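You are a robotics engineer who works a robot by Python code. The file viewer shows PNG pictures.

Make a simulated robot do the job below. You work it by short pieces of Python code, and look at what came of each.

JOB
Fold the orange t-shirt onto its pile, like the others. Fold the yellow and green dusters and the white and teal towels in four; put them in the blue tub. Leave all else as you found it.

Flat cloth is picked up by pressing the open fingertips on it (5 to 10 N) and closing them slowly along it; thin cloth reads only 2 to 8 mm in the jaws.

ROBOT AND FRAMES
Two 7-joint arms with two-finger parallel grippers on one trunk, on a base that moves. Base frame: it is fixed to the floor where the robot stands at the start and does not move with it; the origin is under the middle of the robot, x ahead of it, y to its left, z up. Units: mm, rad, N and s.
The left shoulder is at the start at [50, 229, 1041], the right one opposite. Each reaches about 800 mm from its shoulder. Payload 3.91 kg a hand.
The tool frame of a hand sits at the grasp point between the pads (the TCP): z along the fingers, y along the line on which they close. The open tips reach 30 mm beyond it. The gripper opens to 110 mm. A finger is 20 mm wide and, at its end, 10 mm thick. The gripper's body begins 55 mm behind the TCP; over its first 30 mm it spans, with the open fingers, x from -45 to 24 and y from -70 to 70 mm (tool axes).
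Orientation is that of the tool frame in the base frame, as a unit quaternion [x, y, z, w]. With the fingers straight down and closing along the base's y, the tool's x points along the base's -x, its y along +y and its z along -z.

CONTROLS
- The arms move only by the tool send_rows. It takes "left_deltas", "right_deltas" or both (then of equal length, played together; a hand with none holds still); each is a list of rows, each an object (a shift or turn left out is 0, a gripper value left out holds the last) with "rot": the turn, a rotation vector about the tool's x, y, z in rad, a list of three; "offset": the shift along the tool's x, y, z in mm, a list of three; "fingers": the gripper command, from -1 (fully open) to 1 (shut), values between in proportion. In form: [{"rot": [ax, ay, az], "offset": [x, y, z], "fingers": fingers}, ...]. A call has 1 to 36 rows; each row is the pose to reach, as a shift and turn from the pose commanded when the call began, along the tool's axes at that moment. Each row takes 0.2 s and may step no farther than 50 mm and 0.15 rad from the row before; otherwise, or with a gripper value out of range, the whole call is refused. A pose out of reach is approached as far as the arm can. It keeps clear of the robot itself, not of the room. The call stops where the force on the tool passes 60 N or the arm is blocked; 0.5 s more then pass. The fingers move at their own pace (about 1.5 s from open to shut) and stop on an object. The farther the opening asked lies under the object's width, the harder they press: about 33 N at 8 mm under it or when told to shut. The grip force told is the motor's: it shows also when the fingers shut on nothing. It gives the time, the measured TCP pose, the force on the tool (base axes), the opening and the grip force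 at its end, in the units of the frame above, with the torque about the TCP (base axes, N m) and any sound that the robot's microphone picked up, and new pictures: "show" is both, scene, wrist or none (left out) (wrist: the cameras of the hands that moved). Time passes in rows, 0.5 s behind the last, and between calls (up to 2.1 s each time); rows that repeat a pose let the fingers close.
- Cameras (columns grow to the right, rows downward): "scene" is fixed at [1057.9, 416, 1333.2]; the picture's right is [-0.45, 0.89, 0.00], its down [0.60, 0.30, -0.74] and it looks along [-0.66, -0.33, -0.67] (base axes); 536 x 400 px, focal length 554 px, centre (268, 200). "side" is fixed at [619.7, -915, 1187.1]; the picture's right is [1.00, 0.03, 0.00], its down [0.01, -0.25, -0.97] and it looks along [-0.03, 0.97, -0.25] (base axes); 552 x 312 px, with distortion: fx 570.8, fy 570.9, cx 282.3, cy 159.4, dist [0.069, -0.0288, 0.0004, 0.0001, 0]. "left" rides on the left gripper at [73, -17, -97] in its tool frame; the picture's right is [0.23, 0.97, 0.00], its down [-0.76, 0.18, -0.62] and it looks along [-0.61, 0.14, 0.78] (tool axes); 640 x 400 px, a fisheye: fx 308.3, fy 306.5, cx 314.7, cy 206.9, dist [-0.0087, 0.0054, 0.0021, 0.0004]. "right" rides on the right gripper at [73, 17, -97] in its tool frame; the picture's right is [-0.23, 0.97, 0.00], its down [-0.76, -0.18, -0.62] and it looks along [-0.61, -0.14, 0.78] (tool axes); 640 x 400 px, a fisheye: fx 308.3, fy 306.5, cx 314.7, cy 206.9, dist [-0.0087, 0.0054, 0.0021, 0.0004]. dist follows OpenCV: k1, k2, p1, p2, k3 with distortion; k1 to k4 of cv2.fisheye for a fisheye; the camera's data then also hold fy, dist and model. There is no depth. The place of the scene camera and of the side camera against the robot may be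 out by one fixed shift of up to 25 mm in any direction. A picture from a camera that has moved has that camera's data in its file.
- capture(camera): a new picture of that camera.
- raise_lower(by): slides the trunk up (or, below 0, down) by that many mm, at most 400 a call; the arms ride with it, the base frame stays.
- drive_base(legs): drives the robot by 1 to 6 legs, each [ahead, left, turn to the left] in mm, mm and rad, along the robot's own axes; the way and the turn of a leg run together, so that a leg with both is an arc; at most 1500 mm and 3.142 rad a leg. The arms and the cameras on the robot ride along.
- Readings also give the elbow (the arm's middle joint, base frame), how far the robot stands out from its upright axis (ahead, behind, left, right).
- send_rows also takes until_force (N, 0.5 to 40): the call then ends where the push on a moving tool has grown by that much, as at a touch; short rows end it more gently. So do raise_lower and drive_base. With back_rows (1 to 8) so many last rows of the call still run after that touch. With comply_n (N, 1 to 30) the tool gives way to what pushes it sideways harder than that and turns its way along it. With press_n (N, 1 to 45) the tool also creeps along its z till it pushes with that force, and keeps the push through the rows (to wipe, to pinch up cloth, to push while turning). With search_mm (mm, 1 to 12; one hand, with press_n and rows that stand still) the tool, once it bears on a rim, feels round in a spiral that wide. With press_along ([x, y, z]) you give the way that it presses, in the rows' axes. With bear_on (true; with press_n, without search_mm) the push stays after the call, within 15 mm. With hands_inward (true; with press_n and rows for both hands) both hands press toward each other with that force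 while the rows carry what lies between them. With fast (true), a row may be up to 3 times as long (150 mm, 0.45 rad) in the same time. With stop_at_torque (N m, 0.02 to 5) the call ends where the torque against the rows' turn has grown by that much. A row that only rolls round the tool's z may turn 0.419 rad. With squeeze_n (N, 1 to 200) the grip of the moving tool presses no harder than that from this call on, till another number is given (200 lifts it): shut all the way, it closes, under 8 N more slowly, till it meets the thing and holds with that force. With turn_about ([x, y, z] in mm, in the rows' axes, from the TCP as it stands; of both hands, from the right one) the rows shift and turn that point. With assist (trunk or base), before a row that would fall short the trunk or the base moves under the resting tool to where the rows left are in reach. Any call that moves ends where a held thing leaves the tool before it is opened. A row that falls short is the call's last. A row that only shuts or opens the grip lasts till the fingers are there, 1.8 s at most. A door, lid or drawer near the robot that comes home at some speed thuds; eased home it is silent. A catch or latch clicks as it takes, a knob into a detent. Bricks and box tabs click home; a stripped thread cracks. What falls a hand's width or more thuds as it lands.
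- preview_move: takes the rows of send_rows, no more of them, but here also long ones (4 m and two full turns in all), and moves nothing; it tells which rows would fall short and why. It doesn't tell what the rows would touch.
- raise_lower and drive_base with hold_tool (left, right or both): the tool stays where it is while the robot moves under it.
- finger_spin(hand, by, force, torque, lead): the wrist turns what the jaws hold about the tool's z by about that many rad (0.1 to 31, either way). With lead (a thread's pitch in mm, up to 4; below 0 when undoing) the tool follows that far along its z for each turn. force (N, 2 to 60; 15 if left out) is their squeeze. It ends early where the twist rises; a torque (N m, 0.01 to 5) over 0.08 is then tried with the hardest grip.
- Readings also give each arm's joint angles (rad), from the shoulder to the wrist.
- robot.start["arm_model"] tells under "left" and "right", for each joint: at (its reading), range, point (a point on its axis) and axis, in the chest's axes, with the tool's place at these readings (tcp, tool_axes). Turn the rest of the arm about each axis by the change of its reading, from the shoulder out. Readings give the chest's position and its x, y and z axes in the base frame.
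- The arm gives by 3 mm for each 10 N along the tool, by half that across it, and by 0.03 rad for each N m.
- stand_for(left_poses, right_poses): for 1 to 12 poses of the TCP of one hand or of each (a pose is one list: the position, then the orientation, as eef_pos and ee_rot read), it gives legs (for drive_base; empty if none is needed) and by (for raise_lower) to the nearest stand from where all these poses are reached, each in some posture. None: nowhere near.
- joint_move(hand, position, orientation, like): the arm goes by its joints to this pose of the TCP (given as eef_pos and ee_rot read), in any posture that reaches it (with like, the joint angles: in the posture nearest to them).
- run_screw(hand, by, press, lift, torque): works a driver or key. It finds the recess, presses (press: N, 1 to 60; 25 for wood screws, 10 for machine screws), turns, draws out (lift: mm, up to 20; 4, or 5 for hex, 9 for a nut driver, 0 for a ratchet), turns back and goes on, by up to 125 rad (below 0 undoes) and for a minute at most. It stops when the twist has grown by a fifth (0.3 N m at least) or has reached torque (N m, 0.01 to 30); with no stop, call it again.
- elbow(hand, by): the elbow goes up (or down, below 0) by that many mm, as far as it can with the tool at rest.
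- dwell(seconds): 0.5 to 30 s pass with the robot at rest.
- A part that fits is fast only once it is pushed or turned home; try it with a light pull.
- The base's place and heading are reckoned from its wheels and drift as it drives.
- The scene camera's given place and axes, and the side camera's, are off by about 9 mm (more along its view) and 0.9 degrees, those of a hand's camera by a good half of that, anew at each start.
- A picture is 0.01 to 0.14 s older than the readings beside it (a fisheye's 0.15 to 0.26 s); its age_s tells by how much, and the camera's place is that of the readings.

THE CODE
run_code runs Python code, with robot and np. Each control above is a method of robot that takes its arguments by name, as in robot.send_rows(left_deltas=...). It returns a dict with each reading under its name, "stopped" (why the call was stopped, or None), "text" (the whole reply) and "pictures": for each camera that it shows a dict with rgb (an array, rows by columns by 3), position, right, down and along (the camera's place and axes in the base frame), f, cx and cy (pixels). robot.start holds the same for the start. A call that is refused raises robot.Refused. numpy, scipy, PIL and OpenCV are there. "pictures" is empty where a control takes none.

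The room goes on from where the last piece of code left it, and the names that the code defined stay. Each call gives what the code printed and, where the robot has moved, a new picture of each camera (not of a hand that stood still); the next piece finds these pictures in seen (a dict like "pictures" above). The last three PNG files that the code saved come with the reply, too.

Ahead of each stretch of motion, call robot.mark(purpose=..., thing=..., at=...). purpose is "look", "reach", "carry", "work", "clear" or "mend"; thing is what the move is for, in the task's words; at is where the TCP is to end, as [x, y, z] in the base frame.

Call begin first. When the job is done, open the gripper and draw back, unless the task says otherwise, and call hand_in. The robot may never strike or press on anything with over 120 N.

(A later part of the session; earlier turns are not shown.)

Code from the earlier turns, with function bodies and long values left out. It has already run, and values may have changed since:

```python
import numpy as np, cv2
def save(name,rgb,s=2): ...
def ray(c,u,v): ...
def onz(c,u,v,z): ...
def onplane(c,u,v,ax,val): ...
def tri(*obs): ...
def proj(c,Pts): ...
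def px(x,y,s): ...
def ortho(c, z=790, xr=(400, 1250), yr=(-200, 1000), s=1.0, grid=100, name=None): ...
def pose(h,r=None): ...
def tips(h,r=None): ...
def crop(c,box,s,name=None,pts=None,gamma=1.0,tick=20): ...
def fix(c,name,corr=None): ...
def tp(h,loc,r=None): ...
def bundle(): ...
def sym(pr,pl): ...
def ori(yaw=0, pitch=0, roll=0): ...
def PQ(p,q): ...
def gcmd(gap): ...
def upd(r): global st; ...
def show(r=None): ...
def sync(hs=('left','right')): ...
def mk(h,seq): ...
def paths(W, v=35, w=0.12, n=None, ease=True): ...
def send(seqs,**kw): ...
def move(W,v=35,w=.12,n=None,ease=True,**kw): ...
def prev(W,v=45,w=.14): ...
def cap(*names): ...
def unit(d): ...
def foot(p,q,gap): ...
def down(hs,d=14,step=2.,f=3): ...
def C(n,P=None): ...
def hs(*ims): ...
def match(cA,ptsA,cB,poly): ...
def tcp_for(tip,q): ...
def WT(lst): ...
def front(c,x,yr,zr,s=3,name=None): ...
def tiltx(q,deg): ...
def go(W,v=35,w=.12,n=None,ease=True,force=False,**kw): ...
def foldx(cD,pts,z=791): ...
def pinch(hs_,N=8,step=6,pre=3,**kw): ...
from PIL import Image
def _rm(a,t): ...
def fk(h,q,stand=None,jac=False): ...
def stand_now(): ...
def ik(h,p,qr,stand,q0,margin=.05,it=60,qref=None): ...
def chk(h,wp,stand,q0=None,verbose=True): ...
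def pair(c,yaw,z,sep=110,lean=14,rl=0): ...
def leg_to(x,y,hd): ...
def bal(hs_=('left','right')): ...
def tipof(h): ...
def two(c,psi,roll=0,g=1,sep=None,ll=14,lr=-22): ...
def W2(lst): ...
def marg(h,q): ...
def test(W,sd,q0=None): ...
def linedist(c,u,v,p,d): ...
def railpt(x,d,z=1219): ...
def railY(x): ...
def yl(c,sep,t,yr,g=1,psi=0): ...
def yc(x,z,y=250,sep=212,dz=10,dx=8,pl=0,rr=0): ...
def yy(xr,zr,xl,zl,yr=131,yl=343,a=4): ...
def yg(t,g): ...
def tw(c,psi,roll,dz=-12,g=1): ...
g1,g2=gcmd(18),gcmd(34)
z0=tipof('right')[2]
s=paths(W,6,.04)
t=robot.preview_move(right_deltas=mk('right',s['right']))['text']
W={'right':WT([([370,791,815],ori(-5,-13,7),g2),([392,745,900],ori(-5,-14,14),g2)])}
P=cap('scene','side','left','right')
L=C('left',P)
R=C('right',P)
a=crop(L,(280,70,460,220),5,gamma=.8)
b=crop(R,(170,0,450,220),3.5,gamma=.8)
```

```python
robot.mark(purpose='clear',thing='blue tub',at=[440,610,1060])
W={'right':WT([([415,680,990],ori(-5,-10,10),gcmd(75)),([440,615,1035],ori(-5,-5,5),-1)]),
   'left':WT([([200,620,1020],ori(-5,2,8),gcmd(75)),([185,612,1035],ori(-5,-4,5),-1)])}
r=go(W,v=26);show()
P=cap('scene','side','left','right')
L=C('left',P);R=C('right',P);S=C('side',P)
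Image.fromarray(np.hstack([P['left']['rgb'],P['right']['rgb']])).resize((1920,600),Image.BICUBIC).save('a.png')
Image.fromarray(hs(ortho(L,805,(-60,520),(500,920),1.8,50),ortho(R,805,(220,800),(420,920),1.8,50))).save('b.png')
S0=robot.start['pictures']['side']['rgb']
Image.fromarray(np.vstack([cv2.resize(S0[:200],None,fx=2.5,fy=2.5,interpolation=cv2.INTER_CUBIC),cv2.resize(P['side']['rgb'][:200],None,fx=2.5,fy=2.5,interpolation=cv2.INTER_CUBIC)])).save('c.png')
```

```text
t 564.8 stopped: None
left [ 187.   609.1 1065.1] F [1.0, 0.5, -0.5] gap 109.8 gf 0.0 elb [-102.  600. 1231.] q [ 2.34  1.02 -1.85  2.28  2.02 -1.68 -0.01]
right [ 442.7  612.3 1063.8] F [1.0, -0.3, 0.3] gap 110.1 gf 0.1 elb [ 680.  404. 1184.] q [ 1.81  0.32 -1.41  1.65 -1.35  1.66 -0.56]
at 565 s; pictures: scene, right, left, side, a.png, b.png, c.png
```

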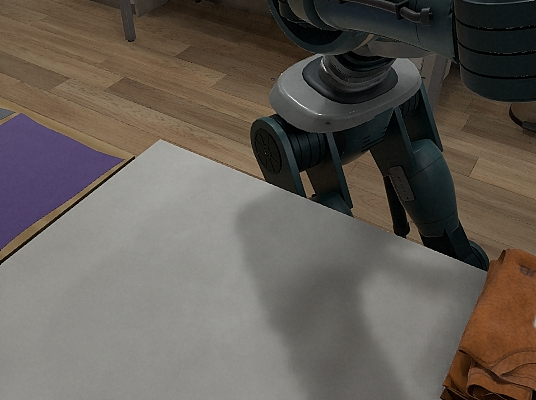

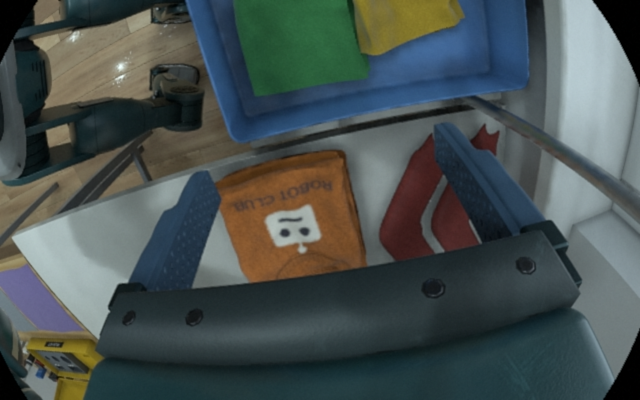

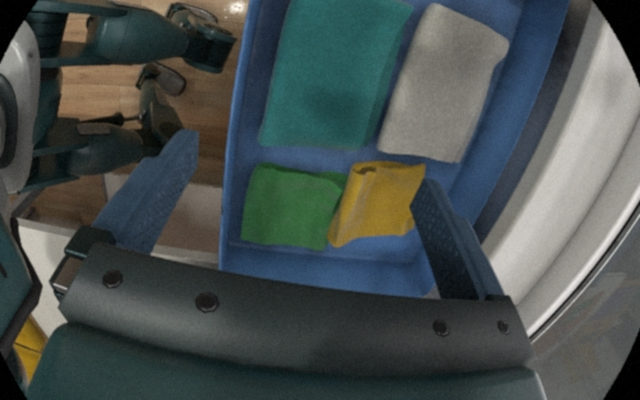

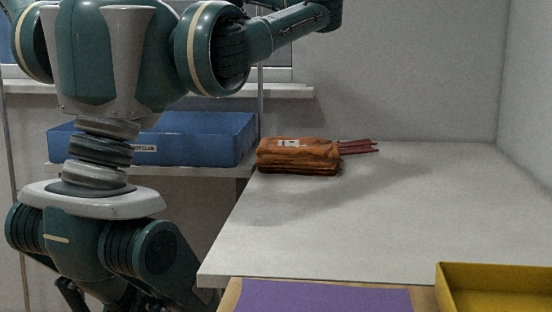

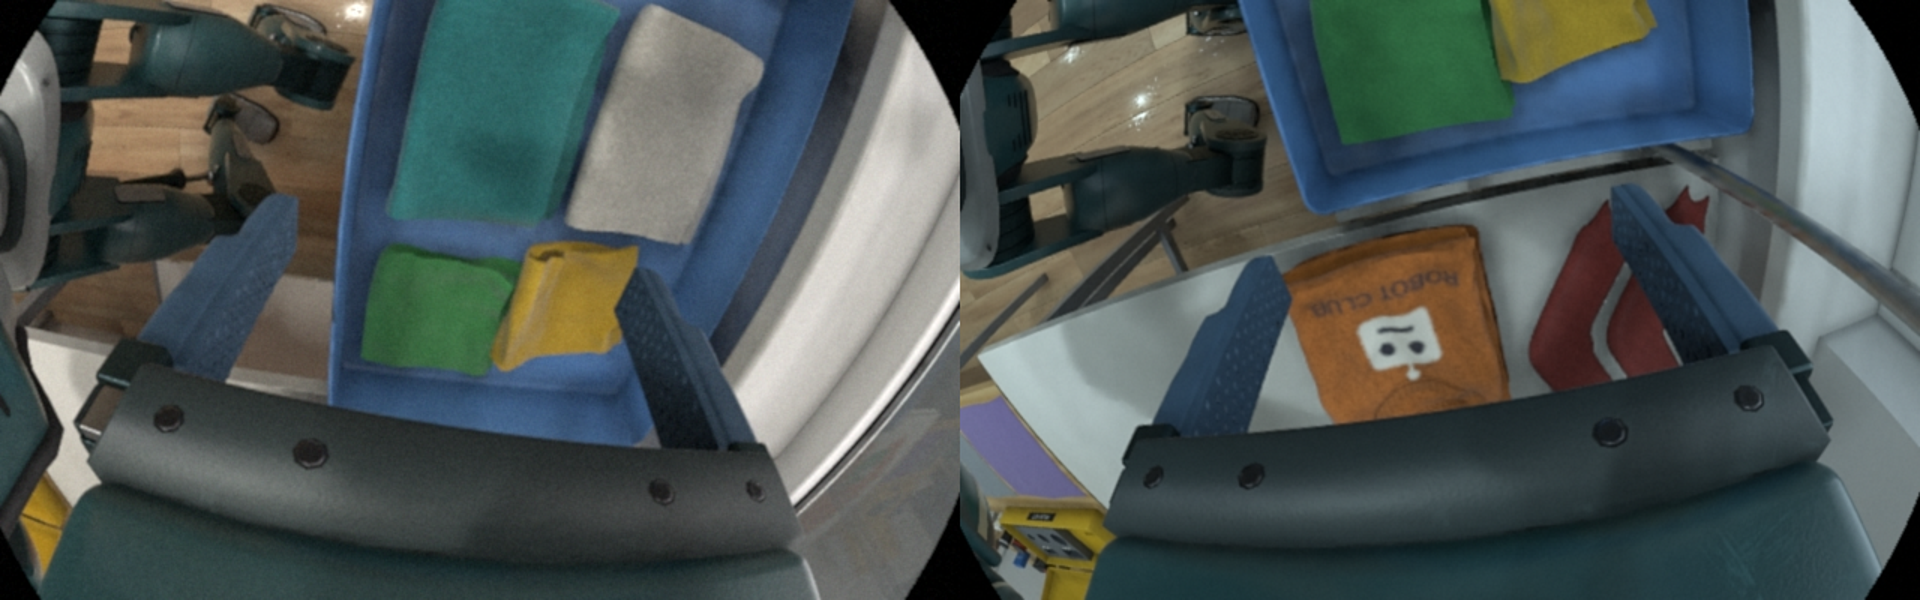

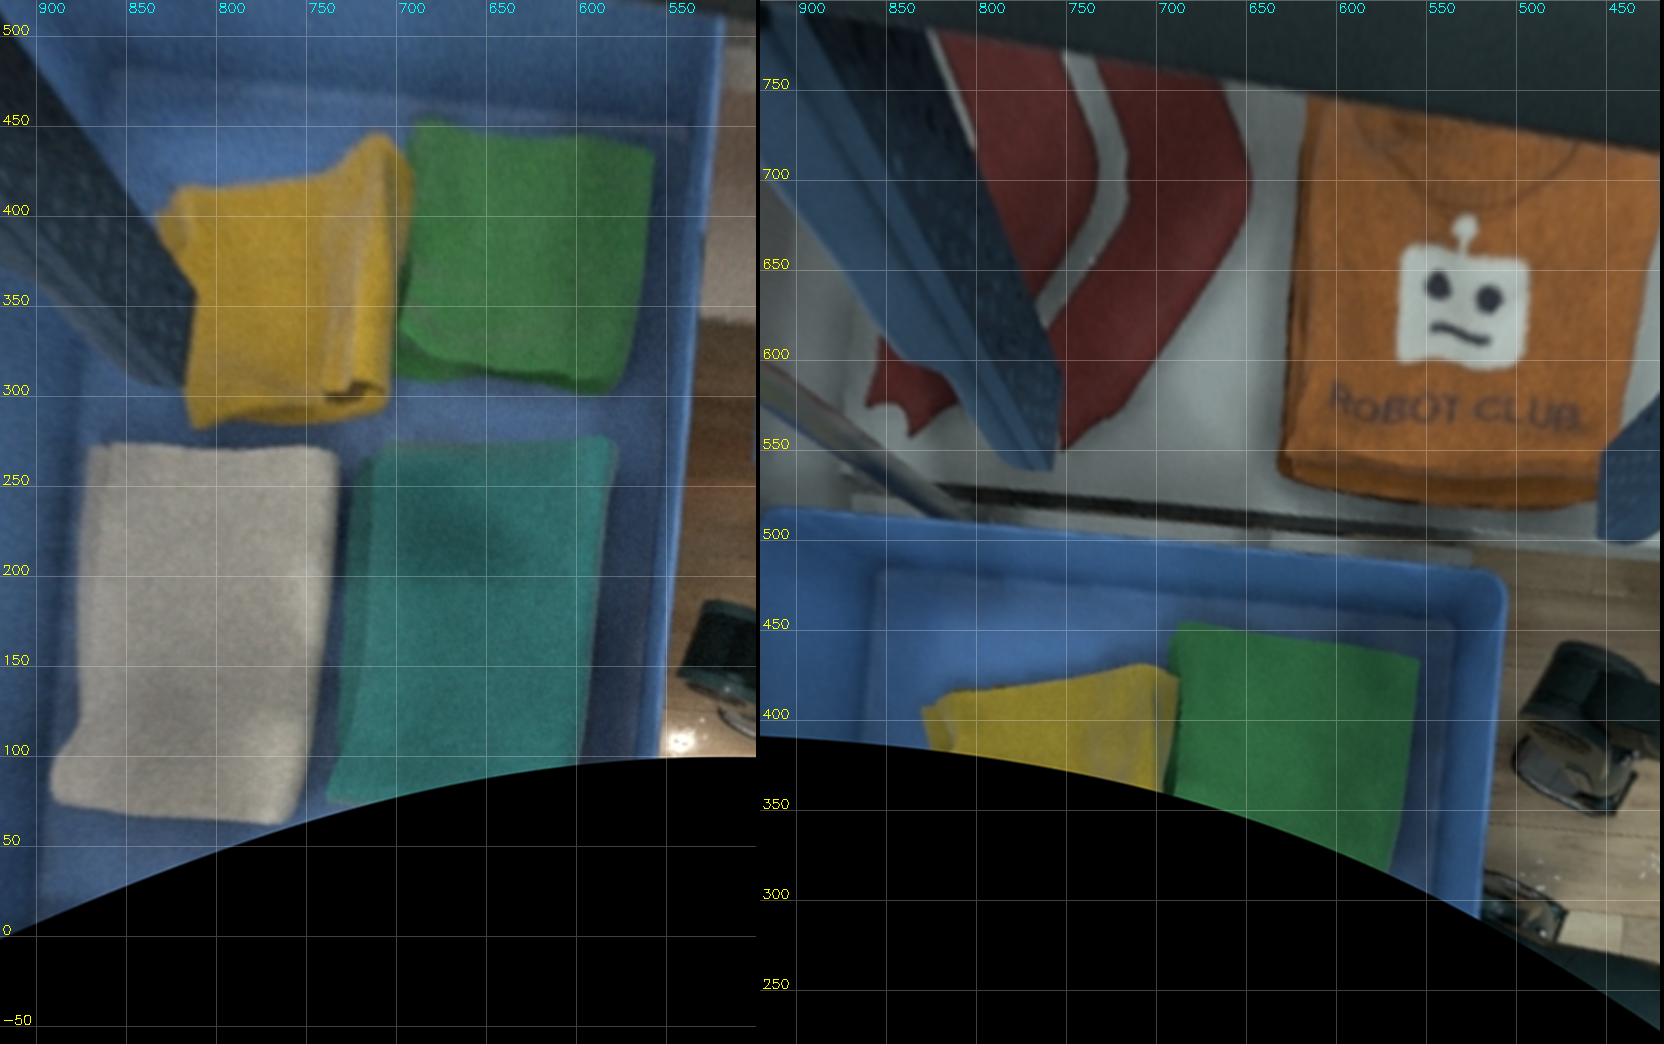

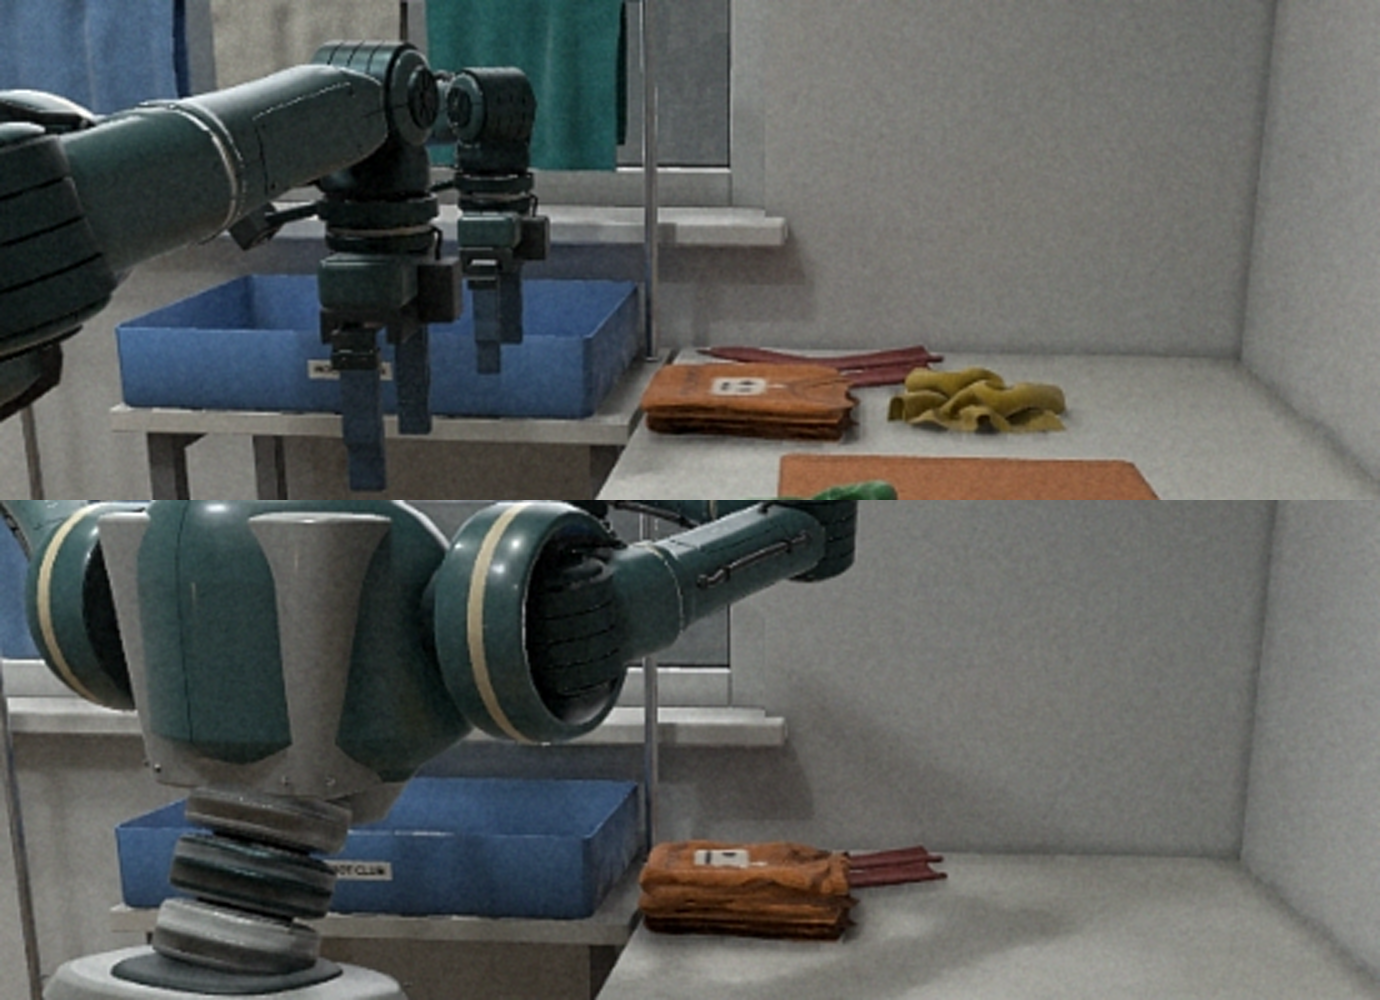

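Request:
hand_in()

```text
Handed in.
```

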